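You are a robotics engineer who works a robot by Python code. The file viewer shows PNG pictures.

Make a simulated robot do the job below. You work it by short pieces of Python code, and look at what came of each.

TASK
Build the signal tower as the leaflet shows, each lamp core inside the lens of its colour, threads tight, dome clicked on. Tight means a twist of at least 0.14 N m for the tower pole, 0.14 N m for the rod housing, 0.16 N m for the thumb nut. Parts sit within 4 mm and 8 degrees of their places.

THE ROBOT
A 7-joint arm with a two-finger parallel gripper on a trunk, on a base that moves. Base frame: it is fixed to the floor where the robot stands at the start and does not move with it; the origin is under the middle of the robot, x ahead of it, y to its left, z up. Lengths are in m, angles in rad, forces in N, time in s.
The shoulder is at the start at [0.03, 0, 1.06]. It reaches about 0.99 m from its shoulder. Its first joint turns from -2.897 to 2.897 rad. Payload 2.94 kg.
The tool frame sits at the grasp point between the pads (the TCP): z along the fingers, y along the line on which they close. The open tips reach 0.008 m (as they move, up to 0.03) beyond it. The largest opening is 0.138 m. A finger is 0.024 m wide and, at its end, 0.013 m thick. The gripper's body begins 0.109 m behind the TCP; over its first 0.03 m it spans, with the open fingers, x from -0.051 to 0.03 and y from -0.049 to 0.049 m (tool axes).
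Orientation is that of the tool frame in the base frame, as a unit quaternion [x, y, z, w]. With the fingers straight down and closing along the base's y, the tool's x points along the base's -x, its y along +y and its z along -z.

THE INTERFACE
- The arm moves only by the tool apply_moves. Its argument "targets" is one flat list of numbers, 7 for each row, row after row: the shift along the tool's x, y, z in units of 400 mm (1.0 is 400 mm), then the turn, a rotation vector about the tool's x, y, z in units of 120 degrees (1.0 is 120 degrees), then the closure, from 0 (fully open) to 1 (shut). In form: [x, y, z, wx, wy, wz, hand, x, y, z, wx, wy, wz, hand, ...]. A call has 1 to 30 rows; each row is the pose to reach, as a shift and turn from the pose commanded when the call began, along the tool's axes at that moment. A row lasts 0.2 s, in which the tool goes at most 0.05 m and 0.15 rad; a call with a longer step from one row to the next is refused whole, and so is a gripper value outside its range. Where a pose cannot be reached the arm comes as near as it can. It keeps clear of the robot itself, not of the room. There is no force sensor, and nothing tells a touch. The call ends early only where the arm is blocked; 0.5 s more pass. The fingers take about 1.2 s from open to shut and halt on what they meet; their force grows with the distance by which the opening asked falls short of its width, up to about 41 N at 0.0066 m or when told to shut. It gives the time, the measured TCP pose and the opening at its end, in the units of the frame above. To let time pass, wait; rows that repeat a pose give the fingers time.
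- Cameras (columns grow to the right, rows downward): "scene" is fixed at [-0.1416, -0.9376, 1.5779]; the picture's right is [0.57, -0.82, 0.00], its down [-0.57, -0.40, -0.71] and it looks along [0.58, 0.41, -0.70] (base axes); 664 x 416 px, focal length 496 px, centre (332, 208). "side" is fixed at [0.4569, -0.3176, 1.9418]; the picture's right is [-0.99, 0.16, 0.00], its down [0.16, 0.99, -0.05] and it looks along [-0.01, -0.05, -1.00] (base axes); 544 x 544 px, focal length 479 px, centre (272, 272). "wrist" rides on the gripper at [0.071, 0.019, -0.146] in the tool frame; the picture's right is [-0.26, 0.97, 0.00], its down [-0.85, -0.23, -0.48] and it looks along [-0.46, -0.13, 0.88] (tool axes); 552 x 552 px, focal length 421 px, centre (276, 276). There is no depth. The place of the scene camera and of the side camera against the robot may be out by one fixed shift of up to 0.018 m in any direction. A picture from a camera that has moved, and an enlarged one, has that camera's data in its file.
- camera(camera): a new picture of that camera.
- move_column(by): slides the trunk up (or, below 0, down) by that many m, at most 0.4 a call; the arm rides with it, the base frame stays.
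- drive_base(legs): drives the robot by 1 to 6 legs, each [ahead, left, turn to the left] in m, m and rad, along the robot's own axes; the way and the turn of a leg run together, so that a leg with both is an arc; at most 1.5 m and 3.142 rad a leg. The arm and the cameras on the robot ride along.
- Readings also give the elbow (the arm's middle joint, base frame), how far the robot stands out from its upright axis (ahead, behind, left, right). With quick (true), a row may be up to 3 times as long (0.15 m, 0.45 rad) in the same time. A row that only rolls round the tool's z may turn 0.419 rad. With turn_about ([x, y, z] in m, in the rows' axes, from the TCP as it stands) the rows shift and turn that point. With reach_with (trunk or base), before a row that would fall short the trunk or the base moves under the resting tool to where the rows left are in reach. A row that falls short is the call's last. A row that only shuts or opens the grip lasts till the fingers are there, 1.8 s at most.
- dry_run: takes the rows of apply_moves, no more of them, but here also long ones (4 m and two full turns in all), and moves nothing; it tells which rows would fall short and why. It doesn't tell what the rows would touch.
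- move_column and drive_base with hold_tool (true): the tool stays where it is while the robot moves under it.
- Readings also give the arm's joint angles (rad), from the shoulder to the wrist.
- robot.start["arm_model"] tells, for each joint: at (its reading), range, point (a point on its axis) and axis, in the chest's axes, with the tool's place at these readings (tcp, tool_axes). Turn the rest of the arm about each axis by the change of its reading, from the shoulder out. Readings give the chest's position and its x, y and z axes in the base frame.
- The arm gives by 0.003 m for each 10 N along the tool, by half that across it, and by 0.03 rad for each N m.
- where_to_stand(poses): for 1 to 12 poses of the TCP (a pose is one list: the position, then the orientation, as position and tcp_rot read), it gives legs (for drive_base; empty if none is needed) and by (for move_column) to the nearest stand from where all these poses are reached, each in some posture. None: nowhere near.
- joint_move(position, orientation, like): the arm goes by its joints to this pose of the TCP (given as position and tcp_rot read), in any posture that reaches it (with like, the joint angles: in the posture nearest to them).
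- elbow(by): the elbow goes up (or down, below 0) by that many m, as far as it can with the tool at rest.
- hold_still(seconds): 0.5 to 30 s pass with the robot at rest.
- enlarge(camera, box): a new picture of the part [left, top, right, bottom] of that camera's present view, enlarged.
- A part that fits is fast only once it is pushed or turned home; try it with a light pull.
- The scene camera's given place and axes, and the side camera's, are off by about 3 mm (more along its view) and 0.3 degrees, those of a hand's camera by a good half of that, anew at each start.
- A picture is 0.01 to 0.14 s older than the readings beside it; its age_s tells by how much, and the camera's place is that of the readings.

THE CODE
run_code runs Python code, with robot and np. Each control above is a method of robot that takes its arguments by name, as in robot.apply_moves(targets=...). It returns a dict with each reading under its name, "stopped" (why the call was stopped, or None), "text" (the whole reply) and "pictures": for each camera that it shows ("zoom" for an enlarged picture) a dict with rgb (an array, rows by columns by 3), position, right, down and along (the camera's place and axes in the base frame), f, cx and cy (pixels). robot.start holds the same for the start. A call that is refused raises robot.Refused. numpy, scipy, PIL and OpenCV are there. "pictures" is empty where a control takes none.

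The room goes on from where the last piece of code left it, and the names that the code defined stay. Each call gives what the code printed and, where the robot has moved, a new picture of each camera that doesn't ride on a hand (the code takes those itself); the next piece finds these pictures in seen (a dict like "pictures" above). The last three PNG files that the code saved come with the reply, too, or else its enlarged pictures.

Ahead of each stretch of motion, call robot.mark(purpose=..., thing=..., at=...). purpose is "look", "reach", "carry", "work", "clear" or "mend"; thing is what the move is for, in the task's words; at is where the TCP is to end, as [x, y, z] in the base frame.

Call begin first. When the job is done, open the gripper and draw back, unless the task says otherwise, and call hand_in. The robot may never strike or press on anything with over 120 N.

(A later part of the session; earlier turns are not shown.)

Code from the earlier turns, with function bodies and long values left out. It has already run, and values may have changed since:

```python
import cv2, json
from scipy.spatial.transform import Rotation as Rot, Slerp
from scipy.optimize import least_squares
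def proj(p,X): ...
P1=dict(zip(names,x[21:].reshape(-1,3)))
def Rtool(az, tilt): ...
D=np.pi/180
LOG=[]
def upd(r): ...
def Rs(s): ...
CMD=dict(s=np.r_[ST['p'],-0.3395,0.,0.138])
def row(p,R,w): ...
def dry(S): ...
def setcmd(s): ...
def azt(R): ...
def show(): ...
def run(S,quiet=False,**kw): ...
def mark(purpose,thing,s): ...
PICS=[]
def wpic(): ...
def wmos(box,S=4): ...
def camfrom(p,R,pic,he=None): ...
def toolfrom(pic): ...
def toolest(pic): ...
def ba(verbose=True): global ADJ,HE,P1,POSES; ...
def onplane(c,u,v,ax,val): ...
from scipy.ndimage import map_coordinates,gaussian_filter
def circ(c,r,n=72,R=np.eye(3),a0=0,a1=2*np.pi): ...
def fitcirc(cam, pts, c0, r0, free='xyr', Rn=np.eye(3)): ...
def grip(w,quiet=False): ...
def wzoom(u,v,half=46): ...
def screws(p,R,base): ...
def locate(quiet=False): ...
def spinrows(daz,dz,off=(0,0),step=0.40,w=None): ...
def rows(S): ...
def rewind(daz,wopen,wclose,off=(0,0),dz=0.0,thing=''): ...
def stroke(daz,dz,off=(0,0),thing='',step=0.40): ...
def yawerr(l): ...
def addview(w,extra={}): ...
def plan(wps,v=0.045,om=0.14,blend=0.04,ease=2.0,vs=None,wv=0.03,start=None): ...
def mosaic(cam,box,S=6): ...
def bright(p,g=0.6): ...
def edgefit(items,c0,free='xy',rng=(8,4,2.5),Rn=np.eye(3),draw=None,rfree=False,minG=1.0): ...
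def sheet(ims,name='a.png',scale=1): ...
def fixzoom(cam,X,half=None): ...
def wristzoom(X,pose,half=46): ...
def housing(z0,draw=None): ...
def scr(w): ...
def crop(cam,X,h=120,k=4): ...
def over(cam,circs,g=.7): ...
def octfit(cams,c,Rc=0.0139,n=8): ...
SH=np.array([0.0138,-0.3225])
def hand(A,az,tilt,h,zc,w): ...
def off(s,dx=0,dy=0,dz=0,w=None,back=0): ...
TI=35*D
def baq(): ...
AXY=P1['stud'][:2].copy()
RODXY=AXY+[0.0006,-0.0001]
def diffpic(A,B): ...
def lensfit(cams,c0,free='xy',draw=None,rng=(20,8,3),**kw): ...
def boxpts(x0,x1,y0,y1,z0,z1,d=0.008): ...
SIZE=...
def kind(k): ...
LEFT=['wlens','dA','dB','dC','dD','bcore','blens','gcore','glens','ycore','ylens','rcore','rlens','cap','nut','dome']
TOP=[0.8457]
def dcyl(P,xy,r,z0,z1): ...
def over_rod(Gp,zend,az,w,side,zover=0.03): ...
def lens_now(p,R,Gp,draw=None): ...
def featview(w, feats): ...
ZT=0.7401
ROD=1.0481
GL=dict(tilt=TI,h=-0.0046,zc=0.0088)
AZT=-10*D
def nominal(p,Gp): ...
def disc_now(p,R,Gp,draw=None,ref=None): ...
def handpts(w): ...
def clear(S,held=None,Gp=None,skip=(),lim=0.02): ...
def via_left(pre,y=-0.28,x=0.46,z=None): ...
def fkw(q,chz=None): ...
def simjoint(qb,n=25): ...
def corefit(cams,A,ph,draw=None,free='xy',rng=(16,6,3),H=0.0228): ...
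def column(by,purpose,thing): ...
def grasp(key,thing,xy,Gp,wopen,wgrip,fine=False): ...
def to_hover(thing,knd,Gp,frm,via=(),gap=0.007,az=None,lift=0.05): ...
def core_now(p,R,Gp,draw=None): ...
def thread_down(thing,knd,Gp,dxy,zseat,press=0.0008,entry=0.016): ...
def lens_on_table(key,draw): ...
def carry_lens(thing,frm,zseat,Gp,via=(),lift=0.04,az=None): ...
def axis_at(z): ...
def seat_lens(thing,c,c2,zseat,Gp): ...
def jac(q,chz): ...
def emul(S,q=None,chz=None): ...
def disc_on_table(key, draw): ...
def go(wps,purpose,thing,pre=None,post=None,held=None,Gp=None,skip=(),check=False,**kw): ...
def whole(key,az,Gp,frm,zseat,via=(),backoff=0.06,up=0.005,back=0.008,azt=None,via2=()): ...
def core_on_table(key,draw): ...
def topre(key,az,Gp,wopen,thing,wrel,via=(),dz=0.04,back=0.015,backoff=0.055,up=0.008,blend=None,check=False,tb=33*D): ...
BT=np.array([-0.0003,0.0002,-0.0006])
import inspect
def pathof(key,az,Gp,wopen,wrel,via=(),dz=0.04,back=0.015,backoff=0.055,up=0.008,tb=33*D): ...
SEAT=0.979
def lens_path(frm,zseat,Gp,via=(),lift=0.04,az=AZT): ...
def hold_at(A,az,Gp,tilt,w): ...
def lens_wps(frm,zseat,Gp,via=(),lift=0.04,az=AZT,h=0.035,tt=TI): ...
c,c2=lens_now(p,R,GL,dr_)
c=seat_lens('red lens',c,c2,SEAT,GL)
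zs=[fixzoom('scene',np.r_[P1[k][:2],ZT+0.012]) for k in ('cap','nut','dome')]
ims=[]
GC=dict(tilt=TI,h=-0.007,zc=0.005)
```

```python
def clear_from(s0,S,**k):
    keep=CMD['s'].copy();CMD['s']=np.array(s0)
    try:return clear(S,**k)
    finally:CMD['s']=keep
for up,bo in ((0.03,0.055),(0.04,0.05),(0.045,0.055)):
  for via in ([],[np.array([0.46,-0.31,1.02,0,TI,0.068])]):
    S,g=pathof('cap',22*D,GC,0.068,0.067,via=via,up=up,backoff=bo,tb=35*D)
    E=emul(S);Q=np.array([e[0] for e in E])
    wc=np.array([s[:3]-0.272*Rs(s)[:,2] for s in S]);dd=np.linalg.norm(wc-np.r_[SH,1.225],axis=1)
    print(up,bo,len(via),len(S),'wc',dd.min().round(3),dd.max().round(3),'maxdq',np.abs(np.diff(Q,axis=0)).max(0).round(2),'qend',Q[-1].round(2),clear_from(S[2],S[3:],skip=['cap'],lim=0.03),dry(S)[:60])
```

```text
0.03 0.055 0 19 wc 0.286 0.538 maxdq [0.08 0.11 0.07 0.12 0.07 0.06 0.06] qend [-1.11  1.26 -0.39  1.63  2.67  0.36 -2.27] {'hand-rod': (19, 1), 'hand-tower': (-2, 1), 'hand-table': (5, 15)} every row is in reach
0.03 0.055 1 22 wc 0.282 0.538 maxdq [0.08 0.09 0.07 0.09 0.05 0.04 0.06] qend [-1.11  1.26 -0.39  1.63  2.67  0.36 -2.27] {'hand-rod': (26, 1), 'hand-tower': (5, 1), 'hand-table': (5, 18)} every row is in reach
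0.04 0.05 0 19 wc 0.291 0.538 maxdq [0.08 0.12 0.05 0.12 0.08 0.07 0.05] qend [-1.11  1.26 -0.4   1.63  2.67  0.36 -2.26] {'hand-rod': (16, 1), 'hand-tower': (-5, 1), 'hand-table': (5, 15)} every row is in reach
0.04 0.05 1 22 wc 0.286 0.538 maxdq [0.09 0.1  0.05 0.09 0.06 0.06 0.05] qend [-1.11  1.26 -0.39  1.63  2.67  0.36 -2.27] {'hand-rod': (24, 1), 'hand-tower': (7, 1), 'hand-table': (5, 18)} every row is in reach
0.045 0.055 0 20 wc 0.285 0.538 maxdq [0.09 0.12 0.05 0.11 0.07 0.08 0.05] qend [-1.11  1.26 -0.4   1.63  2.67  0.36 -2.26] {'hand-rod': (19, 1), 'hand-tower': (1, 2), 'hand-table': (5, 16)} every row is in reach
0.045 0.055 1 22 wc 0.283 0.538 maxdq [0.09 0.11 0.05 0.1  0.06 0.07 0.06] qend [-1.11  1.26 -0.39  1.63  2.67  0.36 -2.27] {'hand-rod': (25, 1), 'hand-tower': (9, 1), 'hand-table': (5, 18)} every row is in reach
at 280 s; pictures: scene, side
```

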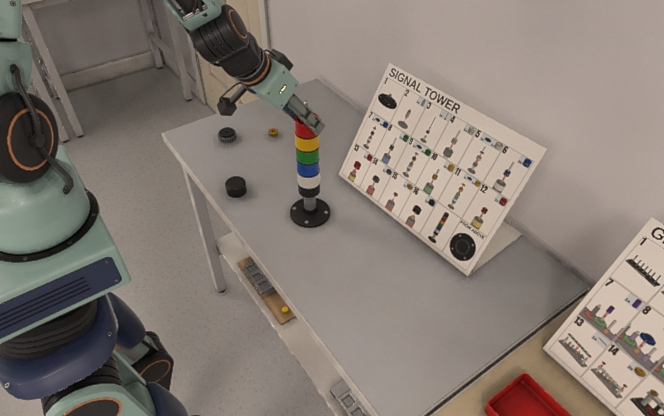

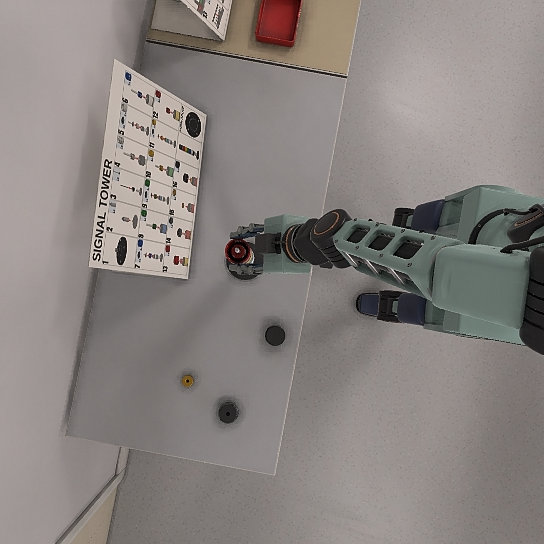

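```python
for up,bo,tb,v in ((0.05,0.055,35,(0.455,-0.30,1.06)),(0.05,0.06,34,(0.45,-0.30,1.05)),(0.045,0.065,33,(0.45,-0.29,1.04))):
    via=[np.array([*v,0,tb*D,0.068])]
    S,g=pathof('cap',22*D,GC,0.068,0.067,via=via,up=up,backoff=bo,tb=tb*D)
    E=emul(S);Q=np.array([e[0] for e in E])
    wc=np.array([s[:3]-0.272*Rs(s)[:,2] for s in S]);dd=np.linalg.norm(wc-np.r_[SH,1.225],axis=1)
    print(up,bo,len(via),len(S),'wc',dd.min().round(3),dd.max().round(3),'maxdq',np.abs(np.diff(Q,axis=0)).max(0).round(2),'qend',Q[-1].round(2),clear_from(S[2],S[3:],skip=['cap'],lim=0.04),dry(S)[:60])
```

```text
0.05 0.055 1 23 wc 0.284 0.538 maxdq [0.1  0.11 0.05 0.09 0.06 0.07 0.06] qend [-1.12  1.27 -0.4   1.63  2.66  0.36 -2.25] {'hand-rod': (29, 1), 'hand-tower': (33, 0), 'hand-table': (5, 19)} every row is in reach
0.05 0.06 1 23 wc 0.284 0.538 maxdq [0.12 0.12 0.03 0.09 0.08 0.08 0.05] qend [-1.12  1.27 -0.41  1.63  2.66  0.36 -2.24] {'hand-rod': (35, 1), 'hand-tower': (31, 2), 'hand-table': (5, 19)} every row is in reach
0.045 0.065 1 23 wc 0.283 0.538 maxdq [0.13 0.11 0.03 0.09 0.1  0.08 0.05] qend [-1.12  1.27 -0.41  1.63  2.65  0.36 -2.23] {'hand-rod': (39, 1), 'hand-tower': (28, 2), 'hand-table': (5, 19)} every row is in reach
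at 280 s; pictures: scene, side
```

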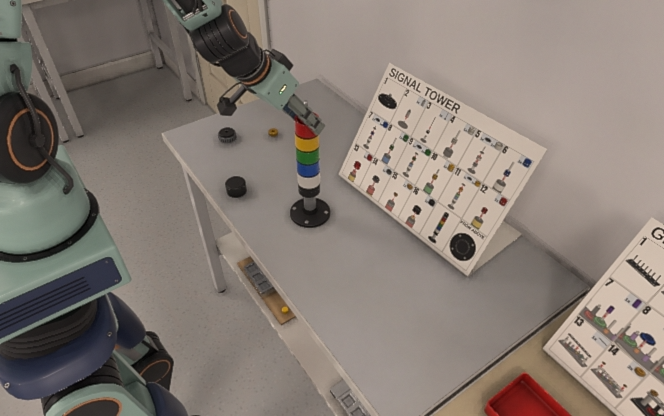

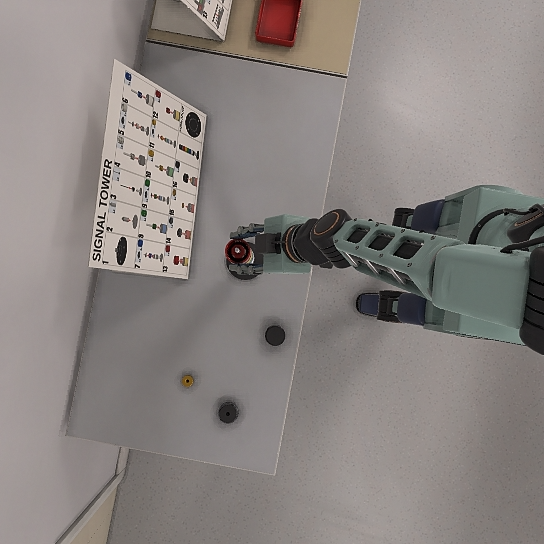

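```python
w=topre('cap',22*D,GC,0.068,'cap',0.067,via=[np.array([0.455,-0.30,1.055,0,35*D,0.068])],up=0.05,backoff=0.055,tb=35*D)
zw=wristzoom(np.r_[P1['cap'][:2],ZT+0.012],w['pose'],80)
c0=np.r_[P1['cap'][:2],ZT]
sheet([w['rgb'],over(zw,[(c0+[0,0,.003],.025),(c0+[0,0,.019],.025),(c0+[0,0,.025],.02),(c0+[0,0,.025],.0045)]),fixzoom('scene',np.r_[AXY,1.0])['rgb']],scale=1.1)
```

```text
reach cap 19 rows; clearances {'hand-tower': (1, 0)} forearm 194 q end [-1.14  1.15 -0.41  1.75  2.64  0.37 -2.26]
t 285.0 p [ 0.5783 -0.0499  0.8146] dp(mm) [-1.5  0.3 -0.9] dr(mrad) [-3.6  1.5  1.3] az 22.0 w 0.0671 q [-1.19   1.178 -0.478  1.742  2.562  0.391 -2.128] chest z 1.2249
  loc [] cost 0.0 p [ 0.5786 -0.0507  0.8142] -cmd(mm) [-1.19 -0.48 -1.36] rot(mrad) [-3.7  1.3  1.6]
at 285 s; pictures: scene, side, a.png
```

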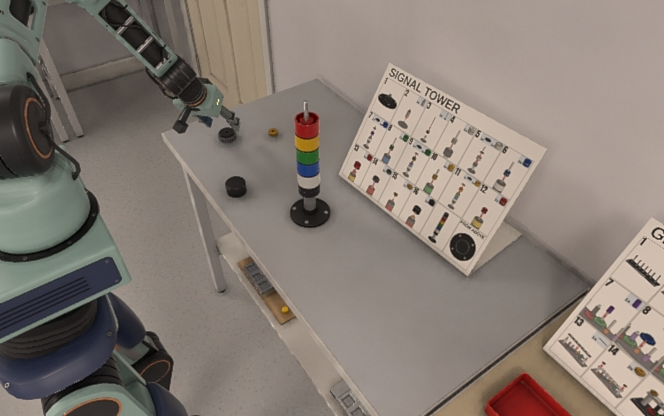

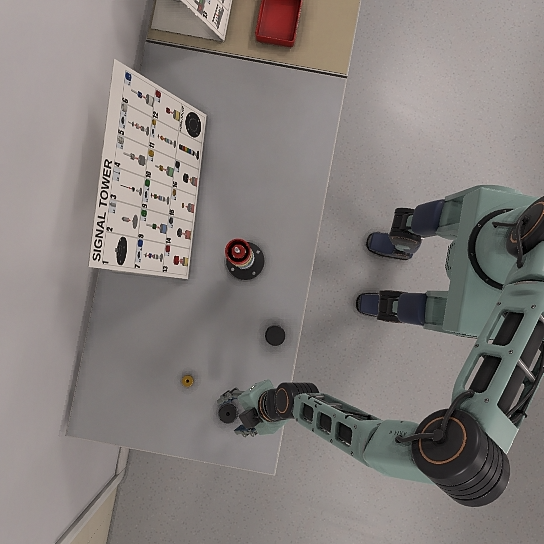

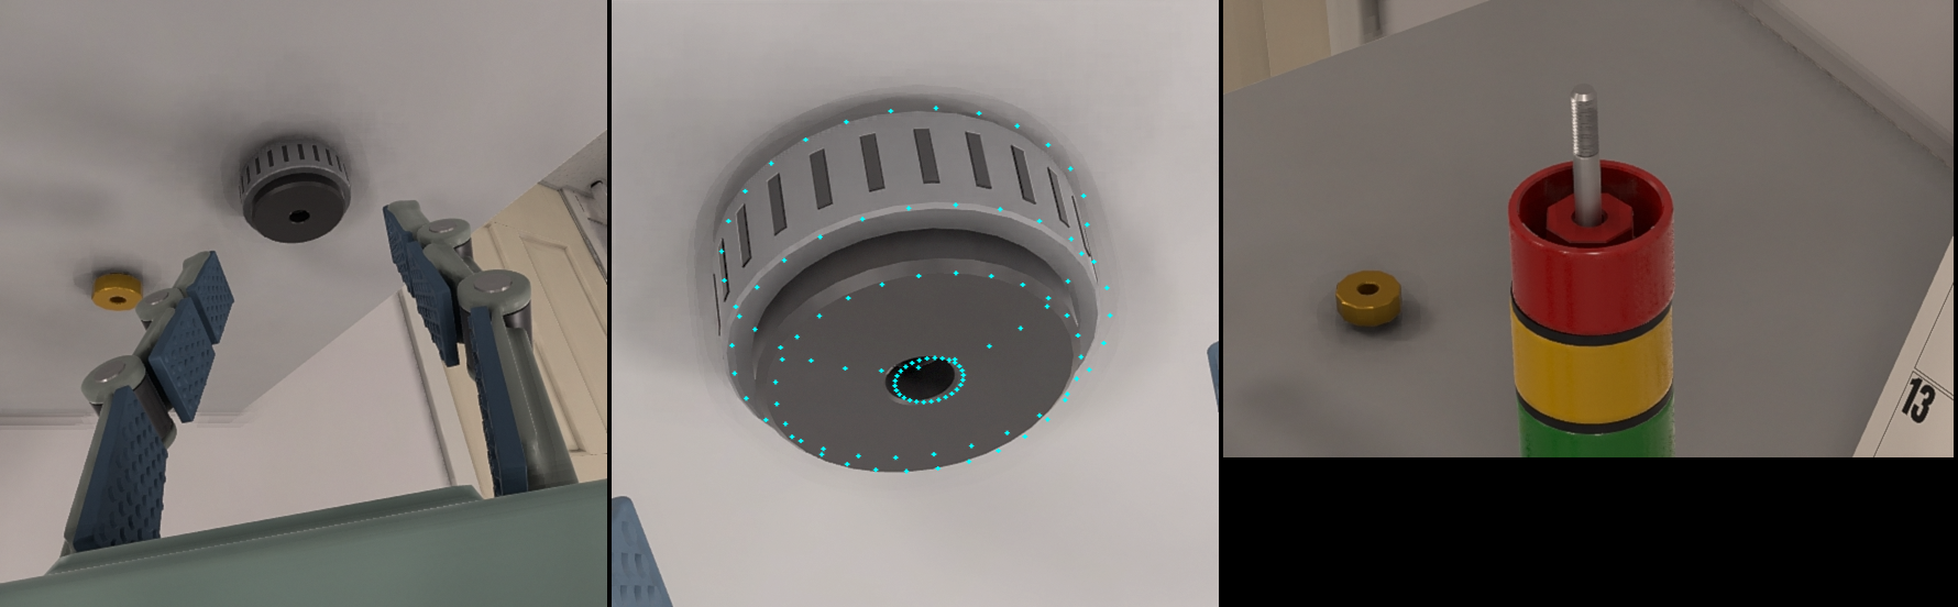

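```python
CAP=[(0.0032,0.0247,-55,55,0),(0.025,0.0200,130,230,0),(0.025,0.0049,0,356,0)]
dr_=[];cg,i=edgefit([(zw,CAP)],c0,'xy',rng=(14,6,3),minG=3,draw=dr_);print(cg,i,c0)
zt=fixzoom('side',c0+[0,0,.025]);zc_=crop(zt,c0+[0,0,.025],110,3)
c2,i2=edgefit([(zc_,[(0.025,0.0046,0,356,0)])],c0,'xy',rng=(14,7,4),minG=1.5,draw=dr_);print(c2,i2)
n0=np.r_[P1['nut'][:2],ZT];zn=wristzoom(n0+[0,0,.008],w['pose'],46);ZN1=zn
sheet(dr_+[bright(zn,.7)['rgb']])
```

```text
[ 0.6018 -0.0421  0.7401] {'n': 97, 'inl': 83, 'med': 0.29, 'dr': 0.0} [ 0.6017 -0.0409  0.7401]
[ 0.6014 -0.0411  0.7401] {'n': 88, 'inl': 55, 'med': 1.02, 'dr': 0.0}
at 285 s; pictures: a.png
```

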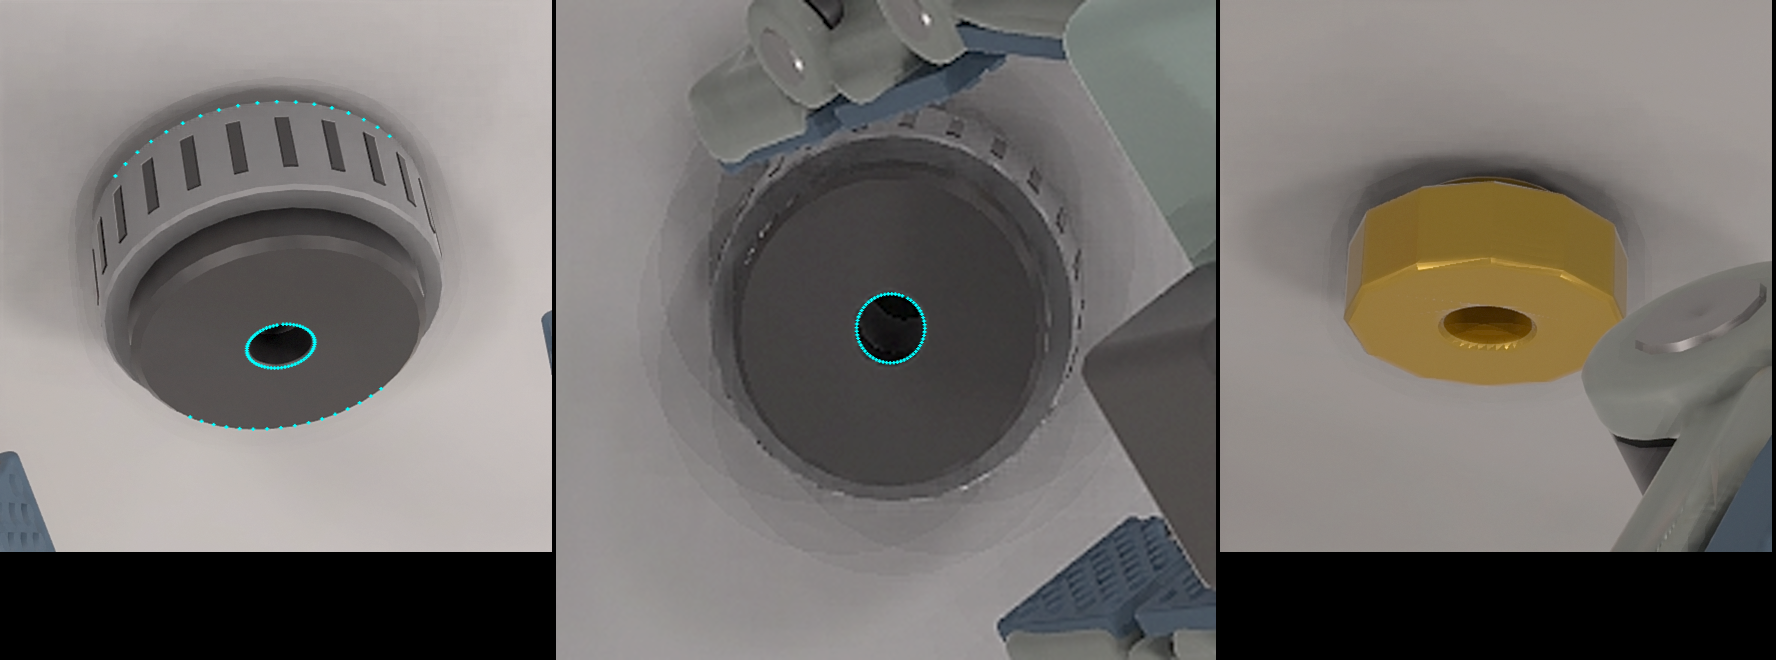

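```python
grasp('cap','cap',(cg[:2]*2+c2[:2])/3,GC,0.064,0.046,fine=True)
def hover_wps(Gp,frm,via=(),gap=0.007,az=AZT,lift=0.05,tt=TI,hh=0.018):
    w_=CMD['s'][5];hv=hand(np.r_[RODXY,ROD+gap],az,w=w_,**Gp);hv[:3]-=BT
    b=hold_at(np.r_[RODXY+frm,ROD+gap+hh],az,Gp,tt,w_);c=hold_at(np.r_[RODXY,ROD+gap+hh*0.65],az,Gp,(tt+TI)/2,w_);first=[off(CMD['s'],dz=lift)] if lift else []
    return first+list(via)+[b,c,hv],dict(vs=[0.03]*len(first)+[0.045]*(len(via)+1)+[0.03,0.012],blend=[0.04]*len(first)+[0.08]*len(via)+[0.05,0.012])
for az in (-10,-3,5):
 for tt in (35,39):
    wps,kw=hover_wps(GC,np.array([0.02,0.085]),az=az*D,tt=tt*D);S=plan(wps,**kw);E=emul(S);Q=np.array([e[0] for e in E])
    print(az,tt,len(S),'maxdq',np.abs(np.diff(Q,axis=0)).max(0).round(2),'qend',Q[-1].round(2),clear(S,'cap',GC,lim=0.03),dry(S)[:40])
sheet([PICS[-1]['rgb']])
```

```text
reach cap 7 rows; clearances {'hand-table': (6, 5)} forearm 244 q end [-1.17  1.29 -0.47  1.63  2.59  0.39 -2.12]
t 287.7 p [ 0.5936 -0.0423  0.7752] dp(mm) [-0.8  2.3 -1.1] dr(mrad) [-2.3  1.7  3.8] az 22.0 w 0.0496 q [-1.164  1.292 -0.464  1.62   2.583  0.38  -2.121] chest z 1.2265
-10 35 17 maxdq [0.24 0.12 0.18 0.1  0.11 0.11 0.18] qend [-0.14  0.18  0.04  2.33  2.62 -0.03 -2.61] {'hand-rod': (24, 14), 'hand-table': (8, 0), 'part-rod': (20, 14)} every row is in reach
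-10 39 17 maxdq [0.45 0.11 0.39 0.11 0.09 0.08 0.02] qend [-0.05  0.18  0.14  2.33  2.22 -0.04 -2.22] {'hand-rod': (24, 14), 'hand-table': (8, 0), 'part-rod': (19, 14)} every row is in reach
-3 35 17 maxdq [0.46 0.13 0.43 0.1  0.18 0.13 0.24] qend [ 0.47  0.22  0.63  2.33  2.47 -0.04 -2.65] {'hand-rod': (24, 14), 'hand-table': (8, 0), 'part-rod': (20, 14)} every row is in reach
-3 39 17 maxdq [0.26 0.13 0.2  0.11 0.27 0.08 0.18] qend [-0.34  0.18 -0.24  2.33  1.36  0.14 -1.49] {'hand-rod': (24, 14), 'hand-table': (8, 0), 'part-rod': (19, 14)} every row is in reach
5 35 17 maxdq [0.25 0.13 0.21 0.1  0.48 0.08 0.4 ] qend [-0.31  0.2  -0.29  2.31  1.36  0.27 -1.64] {'hand-rod': (24, 14), 'hand-table': (8, 0), 'part-rod': (20, 14)} every row is in reach
5 39 17 maxdq [0.12 0.13 0.05 0.11 0.22 0.07 0.15] qend [-0.64  0.24 -0.65  2.31  1.43  0.35 -1.69] {'hand-rod': (24, 14), 'hand-table': (8, 0), 'part-rod': (19, 14)} every row is in reach
at 288 s; pictures: scene, side, a.png
```

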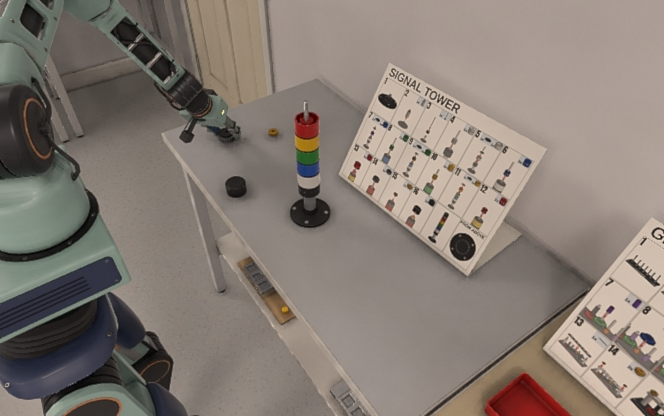

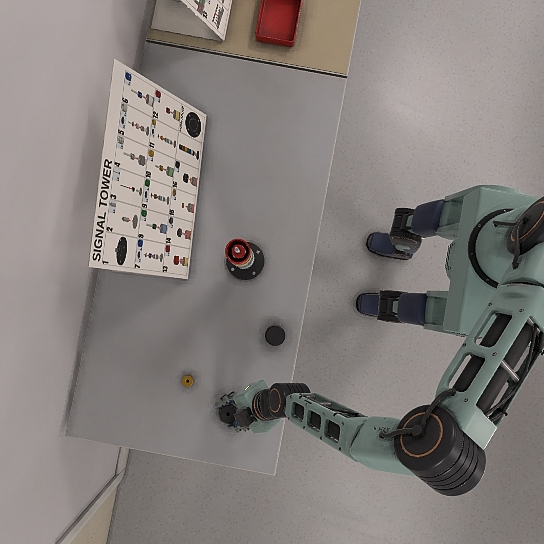

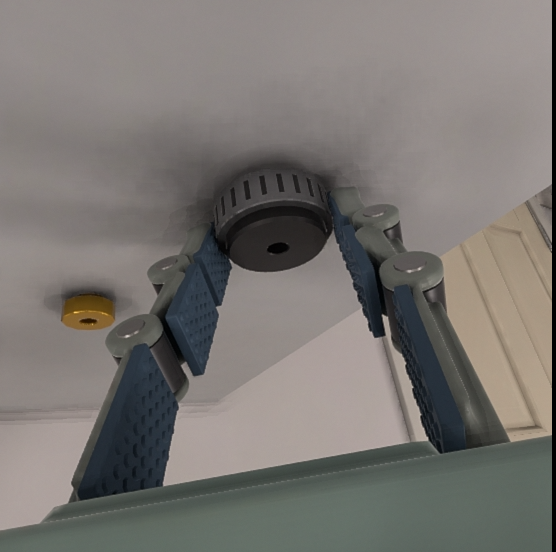

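```python
wps,kw=hover_wps(GC,np.array([0.02,0.085]),az=11*D,tt=37*D);S=plan(wps,**kw);Q=np.array([e[0] for e in emul(S)]);mq=np.abs(np.diff(Q,axis=0)).max(0);print(mq.round(2),Q[-1].round(2))
assert mq.max()<0.32
go(wps,"carry",'cap',held='cap',Gp=GC,**kw)
w=wpic();w['pose']=toolest(w);p,R=w['pose']
def cap_now(p,R,Gp,draw=None):
    A=nominal(p,Gp);zw=wristzoom(A+[0,0,.01],(p,R),85);zt=fixzoom('side',A+[0,0,.025])
    c,i=edgefit([(zw,CAP)],A,'xy',rng=(16,6,3),minG=3);c,i=edgefit([(zw,CAP)],c,'xyz',rng=(4,3),minG=3,draw=draw)
    zc_=crop(zt,A+[0,0,.025],110,3)
    c2,i2=edgefit([(zc_,[(0.018,0.0249,100,260,0),(0.025,0.0046,0,356,0)])],A,'xy',rng=(14,7,4),minG=1.5,draw=draw)
    print('  cap by wrist',((c-np.r_[RODXY,0])*1e3).round(2),i,'overhead',((c2[:2]-RODXY)*1e3).round(2),i2,'nominal',((A-np.r_[RODXY,0])*1e3).round(2));return c,c2,zc_
dr_=[];c,c2,zc_=cap_now(p,R,GC,dr_);sheet(dr_+[bright(zc_,.55)['rgb']])
```

```text
[0.09 0.12 0.04 0.11 0.25 0.06 0.17] [-0.6   0.26 -0.65  2.28  1.39  0.45 -1.77]
  carry cap 17 rows; clearances {'hand-table': (8, 0), 'part-rod': (20, 14)} forearm 188 q end [-0.6   0.26 -0.65  2.28  1.39  0.45 -1.77]
t 291.5 p [ 0.4941 -0.4048  1.0872] dp(mm) [-0.3  1.4 -3.3] dr(mrad) [-5.  -2.  -2.4] az 11.0 w 0.0496 q [-0.6    0.257 -0.644  2.288  1.405  0.44  -1.773] chest z 1.2262
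  cap by wrist [   0.13    0.72 1052.87] {'n': 99, 'inl': 91, 'med': 0.27, 'dr': 0.0} overhead [0.02 0.26] {'n': 121, 'inl': 89, 'med': 0.57, 'dr': 0.0} nominal [   0.08    0.95 1053.12]
at 292 s; pictures: scene, side, a.png
```

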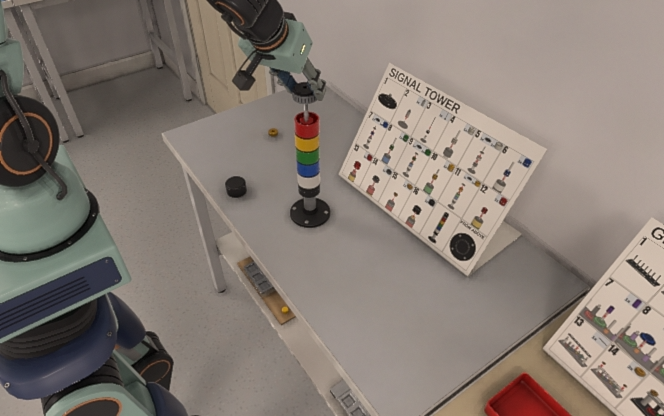

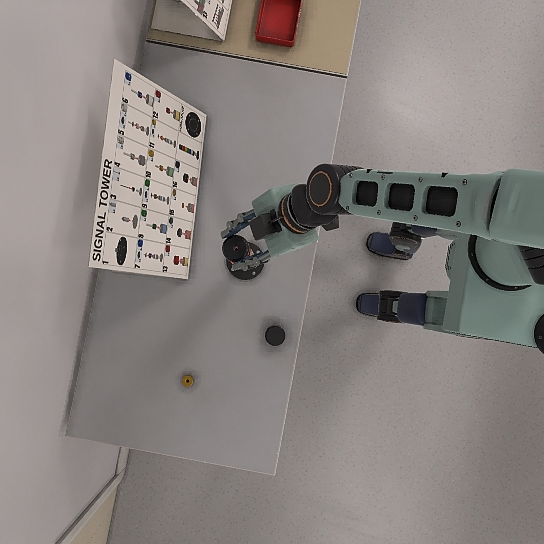

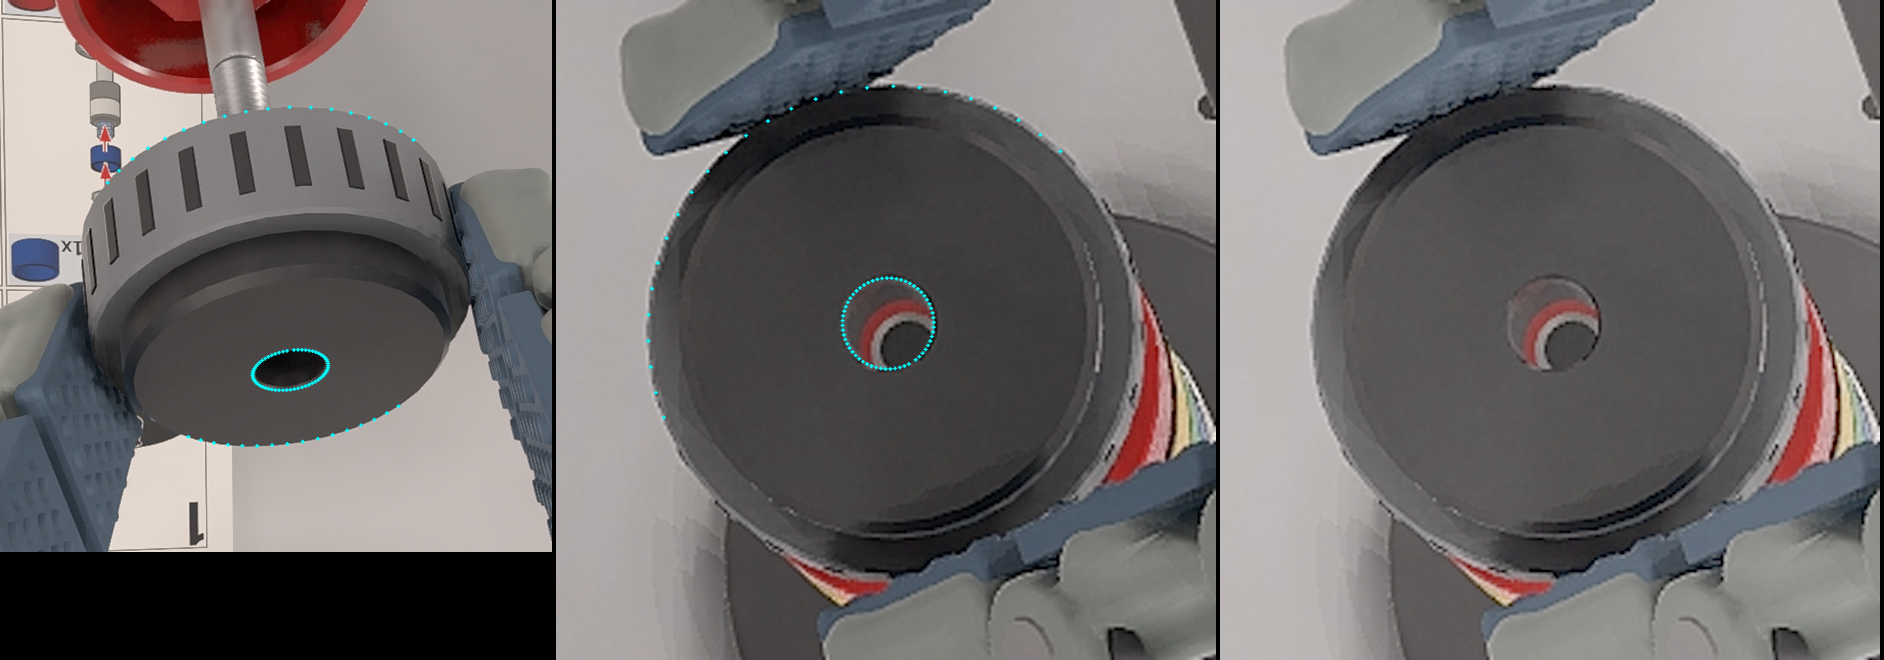

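```python
p,R=thread_down('cap','cap',GC,c2[:2]-RODXY,1.0065)
dr_=[];c,c2,zc_=cap_now(p,R,GC,dr_);sheet([dr_[0],bright(zc_,.55)['rgb'],fixzoom('scene',np.r_[AXY,1.015])['rgb']])
```

```text
carry cap 7 rows; clearances {'hand-tower': (1, 6)} forearm 213 q end [-0.54  0.39 -0.59  2.31  1.74  0.5  -2.1 ]
t 293.2 p [ 0.4942 -0.4044  1.0404] dp(mm) [-0.1  2.1  0.3] dr(mrad) [-4.8 -3.9 -2.5] az 11.0 w 0.0496 q [-0.538  0.391 -0.588  2.316  1.754  0.487 -2.112] chest z 1.2263
  loc [] cost 0.0 p [ 0.4941 -0.4052  1.0405] -cmd(mm) [-0.21  1.3   0.35] rot(mrad) [-3.7 -3.6 -1.8]
  cap by wrist [  -0.07    0.64 1005.54] {'n': 121, 'inl': 92, 'med': 0.47, 'dr': 0.0} overhead [ 0.19 -0.19] {'n': 80, 'inl': 31, 'med': 1.4, 'dr': 0.0} nominal [   0.06    0.84 1005.65]
at 293 s; pictures: scene, side, a.png
```

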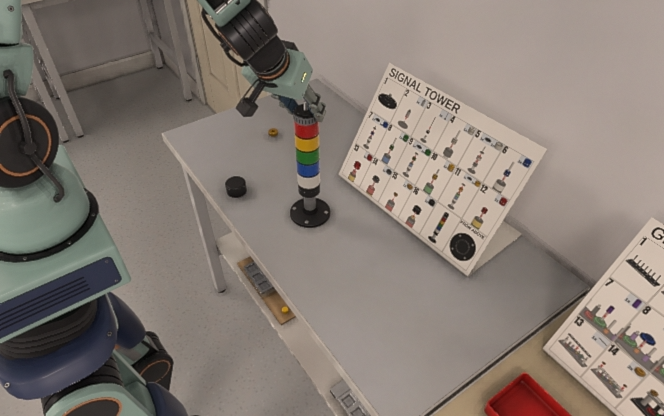

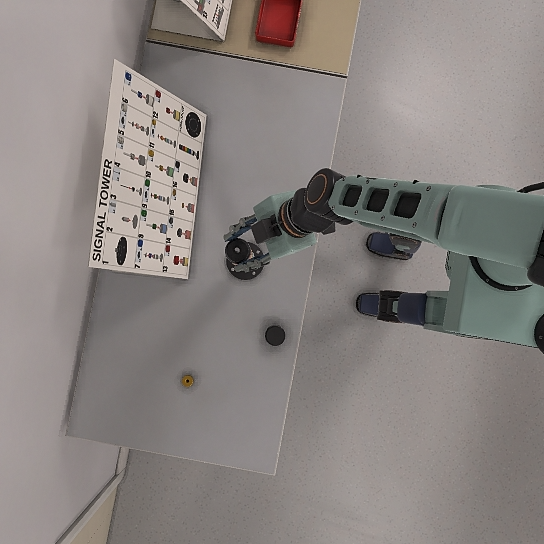

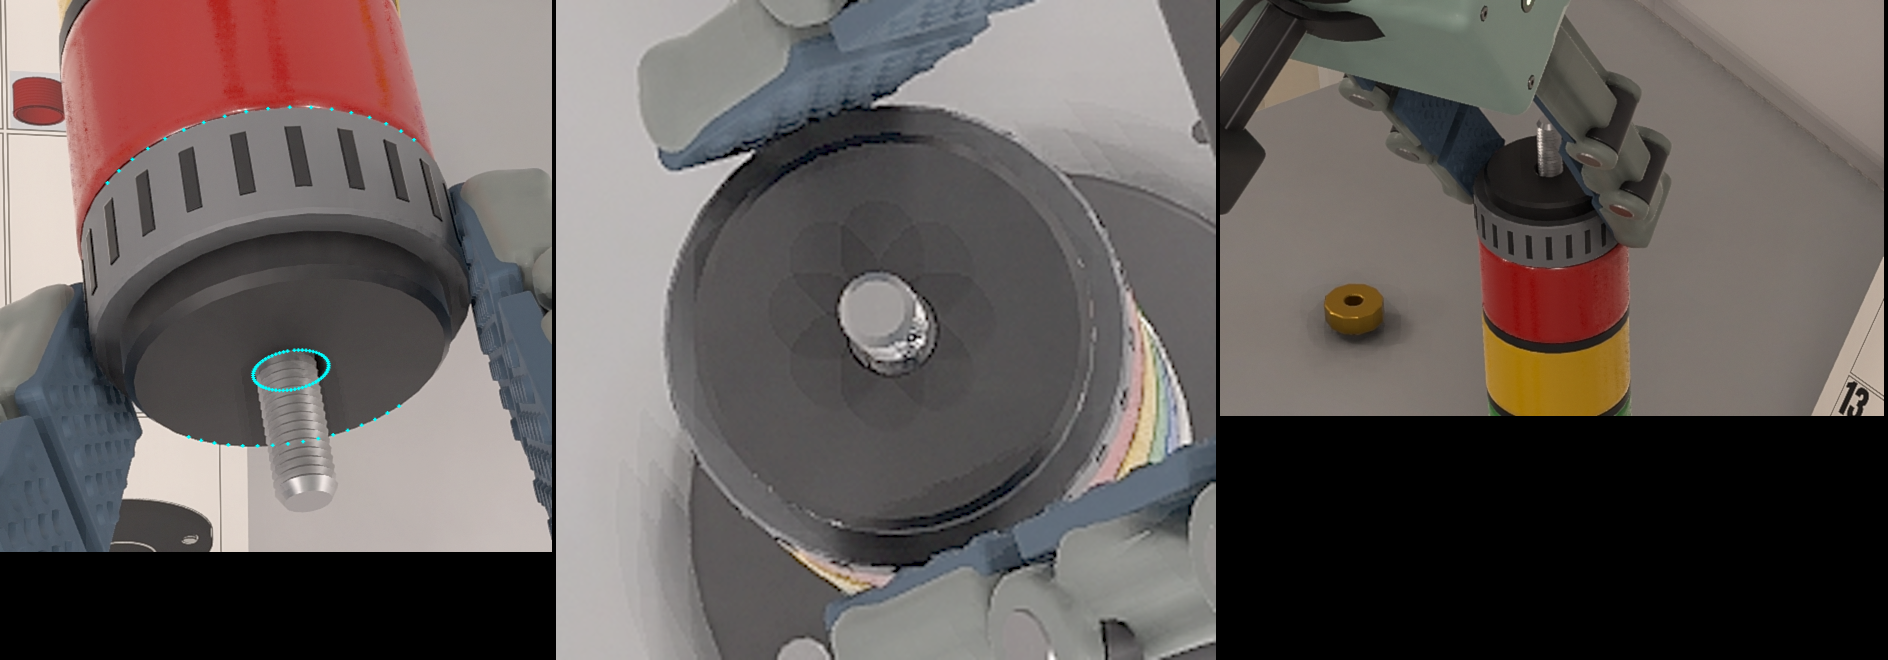

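```python
TOP[0]=1.0306
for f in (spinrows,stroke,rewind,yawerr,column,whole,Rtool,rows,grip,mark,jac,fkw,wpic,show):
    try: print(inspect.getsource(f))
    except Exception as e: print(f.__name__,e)
for i,l in enumerate(LOG[:45]):
    s,p_,R_,q_,w_=l;print(i,(s[:3]*1e3).round(1),'az',round(s[3]/D),'tilt',round(s[4]/D),'wcmd',round(s[5]*1e3,1),'w',round(w_*1e3,1),'dp',((p_-s[:3])*1e3).round(1),'dr',(Rot.from_matrix(R_@Rs(s).T).as_rotvec()*1e3).round(1),'j7',round(q_[6],2))
```

```text
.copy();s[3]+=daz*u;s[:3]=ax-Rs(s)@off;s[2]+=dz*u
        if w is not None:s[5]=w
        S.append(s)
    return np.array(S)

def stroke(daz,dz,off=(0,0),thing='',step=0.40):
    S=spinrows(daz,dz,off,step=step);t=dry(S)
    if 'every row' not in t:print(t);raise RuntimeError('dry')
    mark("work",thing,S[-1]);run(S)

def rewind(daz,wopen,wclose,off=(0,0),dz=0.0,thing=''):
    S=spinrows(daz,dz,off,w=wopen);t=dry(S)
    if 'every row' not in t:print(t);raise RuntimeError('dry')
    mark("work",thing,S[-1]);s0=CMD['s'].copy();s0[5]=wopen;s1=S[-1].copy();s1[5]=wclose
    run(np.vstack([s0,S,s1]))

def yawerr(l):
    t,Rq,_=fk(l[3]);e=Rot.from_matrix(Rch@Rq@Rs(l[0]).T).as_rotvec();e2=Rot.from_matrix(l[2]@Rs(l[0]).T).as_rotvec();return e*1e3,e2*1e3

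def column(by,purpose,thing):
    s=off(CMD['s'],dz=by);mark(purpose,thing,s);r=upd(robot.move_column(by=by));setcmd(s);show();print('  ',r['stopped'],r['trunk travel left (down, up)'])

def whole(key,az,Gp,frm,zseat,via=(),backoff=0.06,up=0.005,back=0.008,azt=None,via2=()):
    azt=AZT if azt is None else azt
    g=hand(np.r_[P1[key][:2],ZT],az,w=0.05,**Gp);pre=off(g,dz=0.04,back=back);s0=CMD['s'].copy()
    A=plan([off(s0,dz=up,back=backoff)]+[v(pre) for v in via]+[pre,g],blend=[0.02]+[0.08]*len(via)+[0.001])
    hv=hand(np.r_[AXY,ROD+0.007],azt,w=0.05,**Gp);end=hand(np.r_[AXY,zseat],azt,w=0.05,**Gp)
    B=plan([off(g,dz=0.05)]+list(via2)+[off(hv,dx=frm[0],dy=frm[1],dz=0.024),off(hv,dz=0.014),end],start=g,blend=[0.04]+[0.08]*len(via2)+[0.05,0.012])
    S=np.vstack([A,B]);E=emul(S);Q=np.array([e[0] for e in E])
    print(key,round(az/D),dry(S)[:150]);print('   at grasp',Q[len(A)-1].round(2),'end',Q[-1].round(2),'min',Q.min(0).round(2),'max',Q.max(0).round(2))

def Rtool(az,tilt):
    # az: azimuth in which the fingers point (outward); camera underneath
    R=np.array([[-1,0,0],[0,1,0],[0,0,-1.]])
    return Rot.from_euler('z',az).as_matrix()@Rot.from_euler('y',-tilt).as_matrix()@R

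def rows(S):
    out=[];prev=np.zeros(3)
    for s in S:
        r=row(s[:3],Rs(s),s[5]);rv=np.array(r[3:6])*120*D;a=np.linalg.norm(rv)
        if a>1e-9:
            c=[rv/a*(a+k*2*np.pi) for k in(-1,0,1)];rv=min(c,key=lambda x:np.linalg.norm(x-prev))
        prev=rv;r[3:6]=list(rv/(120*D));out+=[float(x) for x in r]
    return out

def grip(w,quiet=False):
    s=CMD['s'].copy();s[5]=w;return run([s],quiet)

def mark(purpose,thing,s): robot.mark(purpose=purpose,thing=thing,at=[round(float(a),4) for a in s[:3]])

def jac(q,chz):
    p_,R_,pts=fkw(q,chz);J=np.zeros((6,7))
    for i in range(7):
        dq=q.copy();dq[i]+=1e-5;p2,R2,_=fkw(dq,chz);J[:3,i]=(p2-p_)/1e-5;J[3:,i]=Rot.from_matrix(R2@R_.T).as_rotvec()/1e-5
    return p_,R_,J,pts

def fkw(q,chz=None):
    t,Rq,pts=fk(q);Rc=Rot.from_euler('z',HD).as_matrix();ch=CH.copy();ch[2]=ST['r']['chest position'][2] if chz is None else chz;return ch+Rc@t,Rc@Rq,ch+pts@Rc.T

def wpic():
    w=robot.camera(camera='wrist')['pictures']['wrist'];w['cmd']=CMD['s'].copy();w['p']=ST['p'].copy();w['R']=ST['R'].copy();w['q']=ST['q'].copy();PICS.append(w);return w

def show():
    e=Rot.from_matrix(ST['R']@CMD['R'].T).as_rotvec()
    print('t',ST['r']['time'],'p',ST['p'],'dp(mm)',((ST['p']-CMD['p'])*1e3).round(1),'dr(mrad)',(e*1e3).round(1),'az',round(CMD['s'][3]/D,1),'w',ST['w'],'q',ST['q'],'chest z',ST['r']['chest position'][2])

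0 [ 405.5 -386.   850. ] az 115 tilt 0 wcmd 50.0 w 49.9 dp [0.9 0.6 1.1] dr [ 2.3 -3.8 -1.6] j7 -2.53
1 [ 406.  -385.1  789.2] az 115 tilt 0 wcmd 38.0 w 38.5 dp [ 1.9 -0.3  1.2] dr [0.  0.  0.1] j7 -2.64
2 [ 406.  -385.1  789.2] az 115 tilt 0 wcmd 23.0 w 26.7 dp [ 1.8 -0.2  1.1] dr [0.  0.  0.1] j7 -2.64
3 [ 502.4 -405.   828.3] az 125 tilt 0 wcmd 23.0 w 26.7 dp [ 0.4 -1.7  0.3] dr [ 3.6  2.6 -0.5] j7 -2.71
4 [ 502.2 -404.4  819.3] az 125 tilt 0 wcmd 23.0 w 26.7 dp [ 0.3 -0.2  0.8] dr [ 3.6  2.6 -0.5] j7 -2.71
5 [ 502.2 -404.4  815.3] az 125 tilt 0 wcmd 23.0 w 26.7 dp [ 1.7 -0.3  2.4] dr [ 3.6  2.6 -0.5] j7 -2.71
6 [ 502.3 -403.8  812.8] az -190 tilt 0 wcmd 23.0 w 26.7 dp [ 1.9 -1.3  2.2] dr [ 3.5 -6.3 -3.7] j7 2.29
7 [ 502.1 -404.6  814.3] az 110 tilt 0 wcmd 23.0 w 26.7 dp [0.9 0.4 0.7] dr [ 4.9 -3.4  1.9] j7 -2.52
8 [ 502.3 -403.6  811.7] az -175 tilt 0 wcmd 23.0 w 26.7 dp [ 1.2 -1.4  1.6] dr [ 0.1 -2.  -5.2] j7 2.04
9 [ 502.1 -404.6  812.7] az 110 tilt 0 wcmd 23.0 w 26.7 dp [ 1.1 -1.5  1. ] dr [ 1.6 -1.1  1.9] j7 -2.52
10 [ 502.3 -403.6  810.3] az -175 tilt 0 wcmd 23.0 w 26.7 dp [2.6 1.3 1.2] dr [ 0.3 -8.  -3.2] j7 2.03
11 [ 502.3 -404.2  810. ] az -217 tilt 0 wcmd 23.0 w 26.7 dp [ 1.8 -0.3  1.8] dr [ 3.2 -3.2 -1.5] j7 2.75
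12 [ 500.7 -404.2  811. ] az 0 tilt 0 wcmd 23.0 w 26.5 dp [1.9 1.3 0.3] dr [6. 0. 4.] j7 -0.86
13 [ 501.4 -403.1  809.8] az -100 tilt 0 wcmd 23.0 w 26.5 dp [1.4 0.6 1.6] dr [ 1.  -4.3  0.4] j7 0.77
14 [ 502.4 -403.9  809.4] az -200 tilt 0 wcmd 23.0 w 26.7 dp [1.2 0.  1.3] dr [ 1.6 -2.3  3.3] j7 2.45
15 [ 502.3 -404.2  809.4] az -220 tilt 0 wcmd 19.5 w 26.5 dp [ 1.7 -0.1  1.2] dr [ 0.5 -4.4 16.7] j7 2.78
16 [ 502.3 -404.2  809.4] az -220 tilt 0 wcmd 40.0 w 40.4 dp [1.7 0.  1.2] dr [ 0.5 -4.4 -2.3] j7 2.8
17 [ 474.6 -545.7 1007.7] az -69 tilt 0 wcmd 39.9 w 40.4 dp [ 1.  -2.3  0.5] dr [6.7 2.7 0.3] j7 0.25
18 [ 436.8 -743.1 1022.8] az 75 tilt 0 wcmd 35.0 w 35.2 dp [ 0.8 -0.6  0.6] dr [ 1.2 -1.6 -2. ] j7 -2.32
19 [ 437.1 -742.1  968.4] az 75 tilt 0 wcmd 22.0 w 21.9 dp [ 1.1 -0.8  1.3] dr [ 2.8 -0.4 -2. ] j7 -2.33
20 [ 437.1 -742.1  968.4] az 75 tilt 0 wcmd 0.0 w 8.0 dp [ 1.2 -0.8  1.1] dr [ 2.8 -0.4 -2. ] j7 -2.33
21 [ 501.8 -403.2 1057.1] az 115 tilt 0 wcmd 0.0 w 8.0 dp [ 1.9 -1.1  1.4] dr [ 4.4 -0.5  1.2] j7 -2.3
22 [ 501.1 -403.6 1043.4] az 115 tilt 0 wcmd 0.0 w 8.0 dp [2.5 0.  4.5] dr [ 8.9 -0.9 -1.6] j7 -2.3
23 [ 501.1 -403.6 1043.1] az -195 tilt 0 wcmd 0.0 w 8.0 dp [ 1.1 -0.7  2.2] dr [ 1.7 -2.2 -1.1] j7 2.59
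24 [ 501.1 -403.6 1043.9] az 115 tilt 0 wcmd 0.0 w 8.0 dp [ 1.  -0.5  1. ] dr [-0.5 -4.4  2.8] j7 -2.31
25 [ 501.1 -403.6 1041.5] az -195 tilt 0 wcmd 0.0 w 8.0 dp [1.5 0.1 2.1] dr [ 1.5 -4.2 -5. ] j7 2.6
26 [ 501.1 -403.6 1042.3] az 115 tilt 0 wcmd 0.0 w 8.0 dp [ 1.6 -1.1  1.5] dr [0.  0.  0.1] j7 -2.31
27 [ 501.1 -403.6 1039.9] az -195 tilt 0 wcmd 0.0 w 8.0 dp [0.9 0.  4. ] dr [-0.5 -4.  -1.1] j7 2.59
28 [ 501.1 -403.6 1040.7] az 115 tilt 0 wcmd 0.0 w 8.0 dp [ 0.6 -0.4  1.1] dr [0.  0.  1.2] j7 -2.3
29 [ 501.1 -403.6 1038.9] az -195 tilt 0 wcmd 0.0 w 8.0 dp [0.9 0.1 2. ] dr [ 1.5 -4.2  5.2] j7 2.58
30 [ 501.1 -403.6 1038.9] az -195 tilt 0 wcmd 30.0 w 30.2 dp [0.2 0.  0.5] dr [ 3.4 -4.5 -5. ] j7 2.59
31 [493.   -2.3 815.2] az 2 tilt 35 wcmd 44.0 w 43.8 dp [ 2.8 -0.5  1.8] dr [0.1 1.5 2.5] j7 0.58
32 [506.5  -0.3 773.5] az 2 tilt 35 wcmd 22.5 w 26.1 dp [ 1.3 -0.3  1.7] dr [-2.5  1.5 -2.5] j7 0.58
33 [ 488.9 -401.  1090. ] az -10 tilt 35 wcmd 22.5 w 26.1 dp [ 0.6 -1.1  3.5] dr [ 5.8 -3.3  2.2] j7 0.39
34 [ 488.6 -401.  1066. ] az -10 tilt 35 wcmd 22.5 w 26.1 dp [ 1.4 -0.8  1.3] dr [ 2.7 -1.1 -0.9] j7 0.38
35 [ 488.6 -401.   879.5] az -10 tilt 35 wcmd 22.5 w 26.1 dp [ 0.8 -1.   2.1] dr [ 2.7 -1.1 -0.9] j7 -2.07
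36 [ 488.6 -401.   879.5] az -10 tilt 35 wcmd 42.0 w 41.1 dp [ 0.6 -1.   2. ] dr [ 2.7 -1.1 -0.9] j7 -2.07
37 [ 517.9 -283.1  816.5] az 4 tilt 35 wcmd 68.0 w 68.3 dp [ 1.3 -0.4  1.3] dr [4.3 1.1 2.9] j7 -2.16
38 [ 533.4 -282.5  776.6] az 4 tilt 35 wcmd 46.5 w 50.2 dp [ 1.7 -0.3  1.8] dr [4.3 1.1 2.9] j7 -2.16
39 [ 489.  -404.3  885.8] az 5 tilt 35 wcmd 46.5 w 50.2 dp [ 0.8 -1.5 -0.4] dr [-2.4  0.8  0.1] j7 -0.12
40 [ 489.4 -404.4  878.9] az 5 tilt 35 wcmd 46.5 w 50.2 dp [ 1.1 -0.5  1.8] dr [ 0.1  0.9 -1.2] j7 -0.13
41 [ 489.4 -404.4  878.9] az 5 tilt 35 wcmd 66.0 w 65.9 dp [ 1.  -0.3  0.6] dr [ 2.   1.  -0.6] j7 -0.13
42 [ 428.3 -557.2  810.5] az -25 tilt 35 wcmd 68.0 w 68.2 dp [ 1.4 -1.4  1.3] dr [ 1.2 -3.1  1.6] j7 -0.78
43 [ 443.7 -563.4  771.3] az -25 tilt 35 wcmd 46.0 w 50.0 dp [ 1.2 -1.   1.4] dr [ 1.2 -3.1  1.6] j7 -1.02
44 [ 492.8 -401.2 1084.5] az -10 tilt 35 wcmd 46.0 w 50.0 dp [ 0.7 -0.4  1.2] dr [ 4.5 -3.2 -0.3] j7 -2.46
at 293 s; pictures: none, as the robot has not moved
```

```python
n0=np.r_[P1['nut'][:2],ZT]
zt=fixzoom('side',n0+[0,0,.014]);zo=crop(zt,n0+[0,0,.014],70,4);zs=crop(fixzoom('scene',n0+[0,0,.014]),n0+[0,0,.01],60,4)
def poly(c,r,a0,n=12):
    a=a0+np.arange(n)*2*np.pi/n;return np.array(c)+np.c_[np.cos(a),np.sin(a),0*a]*r
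def polyfit(items,c0,r0,a0,free='xy',rng=(8,4,3),draw=None,n=12,minG=2):
    """items: (cam,[(dz,dr,lo,hi)]) flats whose normal lies lo..hi degrees from the direction toward the camera; r0 = corner radius"""
    c=np.array(c0,float);idx=['xyz'.index(k) for k in free];r=r0;a=a0
    ims=[gaussian_filter(cam['rgb'].astype(np.float32),(1.0,1.0,0)) for cam,_ in items]
    def pt(c,r,a,dz,dr,k,u):
        V=poly(c+[0,0,dz],r+dr,a,n);return V[k]*(1-u)+V[(k+1)%n]*u
    for rg in rng:
        obs=[]
        for (cam,arcs),im in zip(items,ims):
            tc=cam['position']-c;ac=np.arctan2(tc[1],tc[0])
            for dz,dr,lo,hi in arcs:
                for k in range(n):
                    an=(a+(k+.5)*2*np.pi/n-ac)/D
                    if (an-lo)%360>hi-lo:continue
                    for u in np.linspace(.1,.9,7):
                        P=proj(cam,pt(c,r,a,dz,dr,k,u));T=proj(cam,pt(c,r,a,dz,dr,k,u+.01))-P;N=np.array([T[1],-T[0]]);N/=np.linalg.norm(N)
                        ts=np.arange(-rg,rg+.01,.25);Q=P+N*ts[:,None]
                        sm=lambda Q:np.stack([map_coordinates(im[...,j],[Q[:,1]-.5,Q[:,0]-.5],order=1,mode='nearest') for j in range(3)],-1)
                        G_=np.linalg.norm(sm(Q+.75*N)-sm(Q-.75*N),axis=1)/1.7;j=G_.argmax()
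                        if 0<j<len(ts)-1 and G_[j]>minG:obs.append((cam,dz,dr,k,Q[j]))
        def f(x):
            cc=c.copy();cc[idx]=x[:len(idx)];e=[]
            for cam,dz,dr,k,Q in obs:
                A,B=proj(cam,poly(cc+[0,0,dz],x[-2]+dr,x[-1],n)[[k,(k+1)%n]]);T=(B-A)/np.linalg.norm(B-A);e.append(T[0]*(Q-A)[1]-T[1]*(Q-A)[0])
            return np.array(e)
        s=least_squares(f,np.r_[c[idx],r,a],x_scale=[1e-4]*(len(idx)+1)+[.01],loss='cauchy',f_scale=max(.7,rg/4));c[idx]=s.x[:len(idx)];r,a=s.x[-2:]
    if draw is not None:
        for cam,arcs in items:
            im=bright(cam,.7)['rgb'].copy()
            for dz,dr,lo,hi in arcs:
                for q in proj(cam,poly(c+[0,0,dz],r+dr,a,n)):cv2.circle(im,(int((q[0]-.5)*16),int((q[1]-.5)*16)),32,(0,255,255),-1,cv2.LINE_AA,4)
            draw.append(im)
    return c,r,a%(2*np.pi/n),round(s.cost/len(obs),2),len(obs)
for a0 in (0,10,20):
    dr_=[];res=polyfit([(zo,[(0.0135,0,90,270)])],n0,0.0135,a0*D,rng=(12,6,4),draw=dr_);print(res[0],res[1],res[2]/D,res[3:])
for a0 in (0,10,20):
    d2=[];res=polyfit([(ZN1,[(0.0135,0,130,230),(0.004,0,-60,60)])],n0,0.0135,a0*D,rng=(14,6,4),draw=d2);print(res[0],res[1],res[2]/D,res[3:])
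sheet(dr_+d2+[bright(zs,.6)['rgb']])
```

```text
[ 0.6888 -0.133   0.7401] 0.013690896809158606 19.073527896459844 (np.float64(0.27), 42)
[ 0.6888 -0.133   0.7401] 0.013704811284467521 19.108835212703323 (np.float64(0.23), 41)
[ 0.6888 -0.133   0.7401] 0.013688662784752037 19.60252457601643 (np.float64(0.25), 41)
[ 0.6901 -0.1344  0.7401] 0.013885925225141491 18.99270725268711 (np.float64(0.08), 53)
[ 0.6901 -0.1344  0.7401] 0.013884029404477149 19.140082902639943 (np.float64(0.09), 54)
[ 0.6901 -0.1344  0.7401] 0.013878168751879276 19.1593118875403 (np.float64(0.09), 53)
at 293 s; pictures: a.png
```

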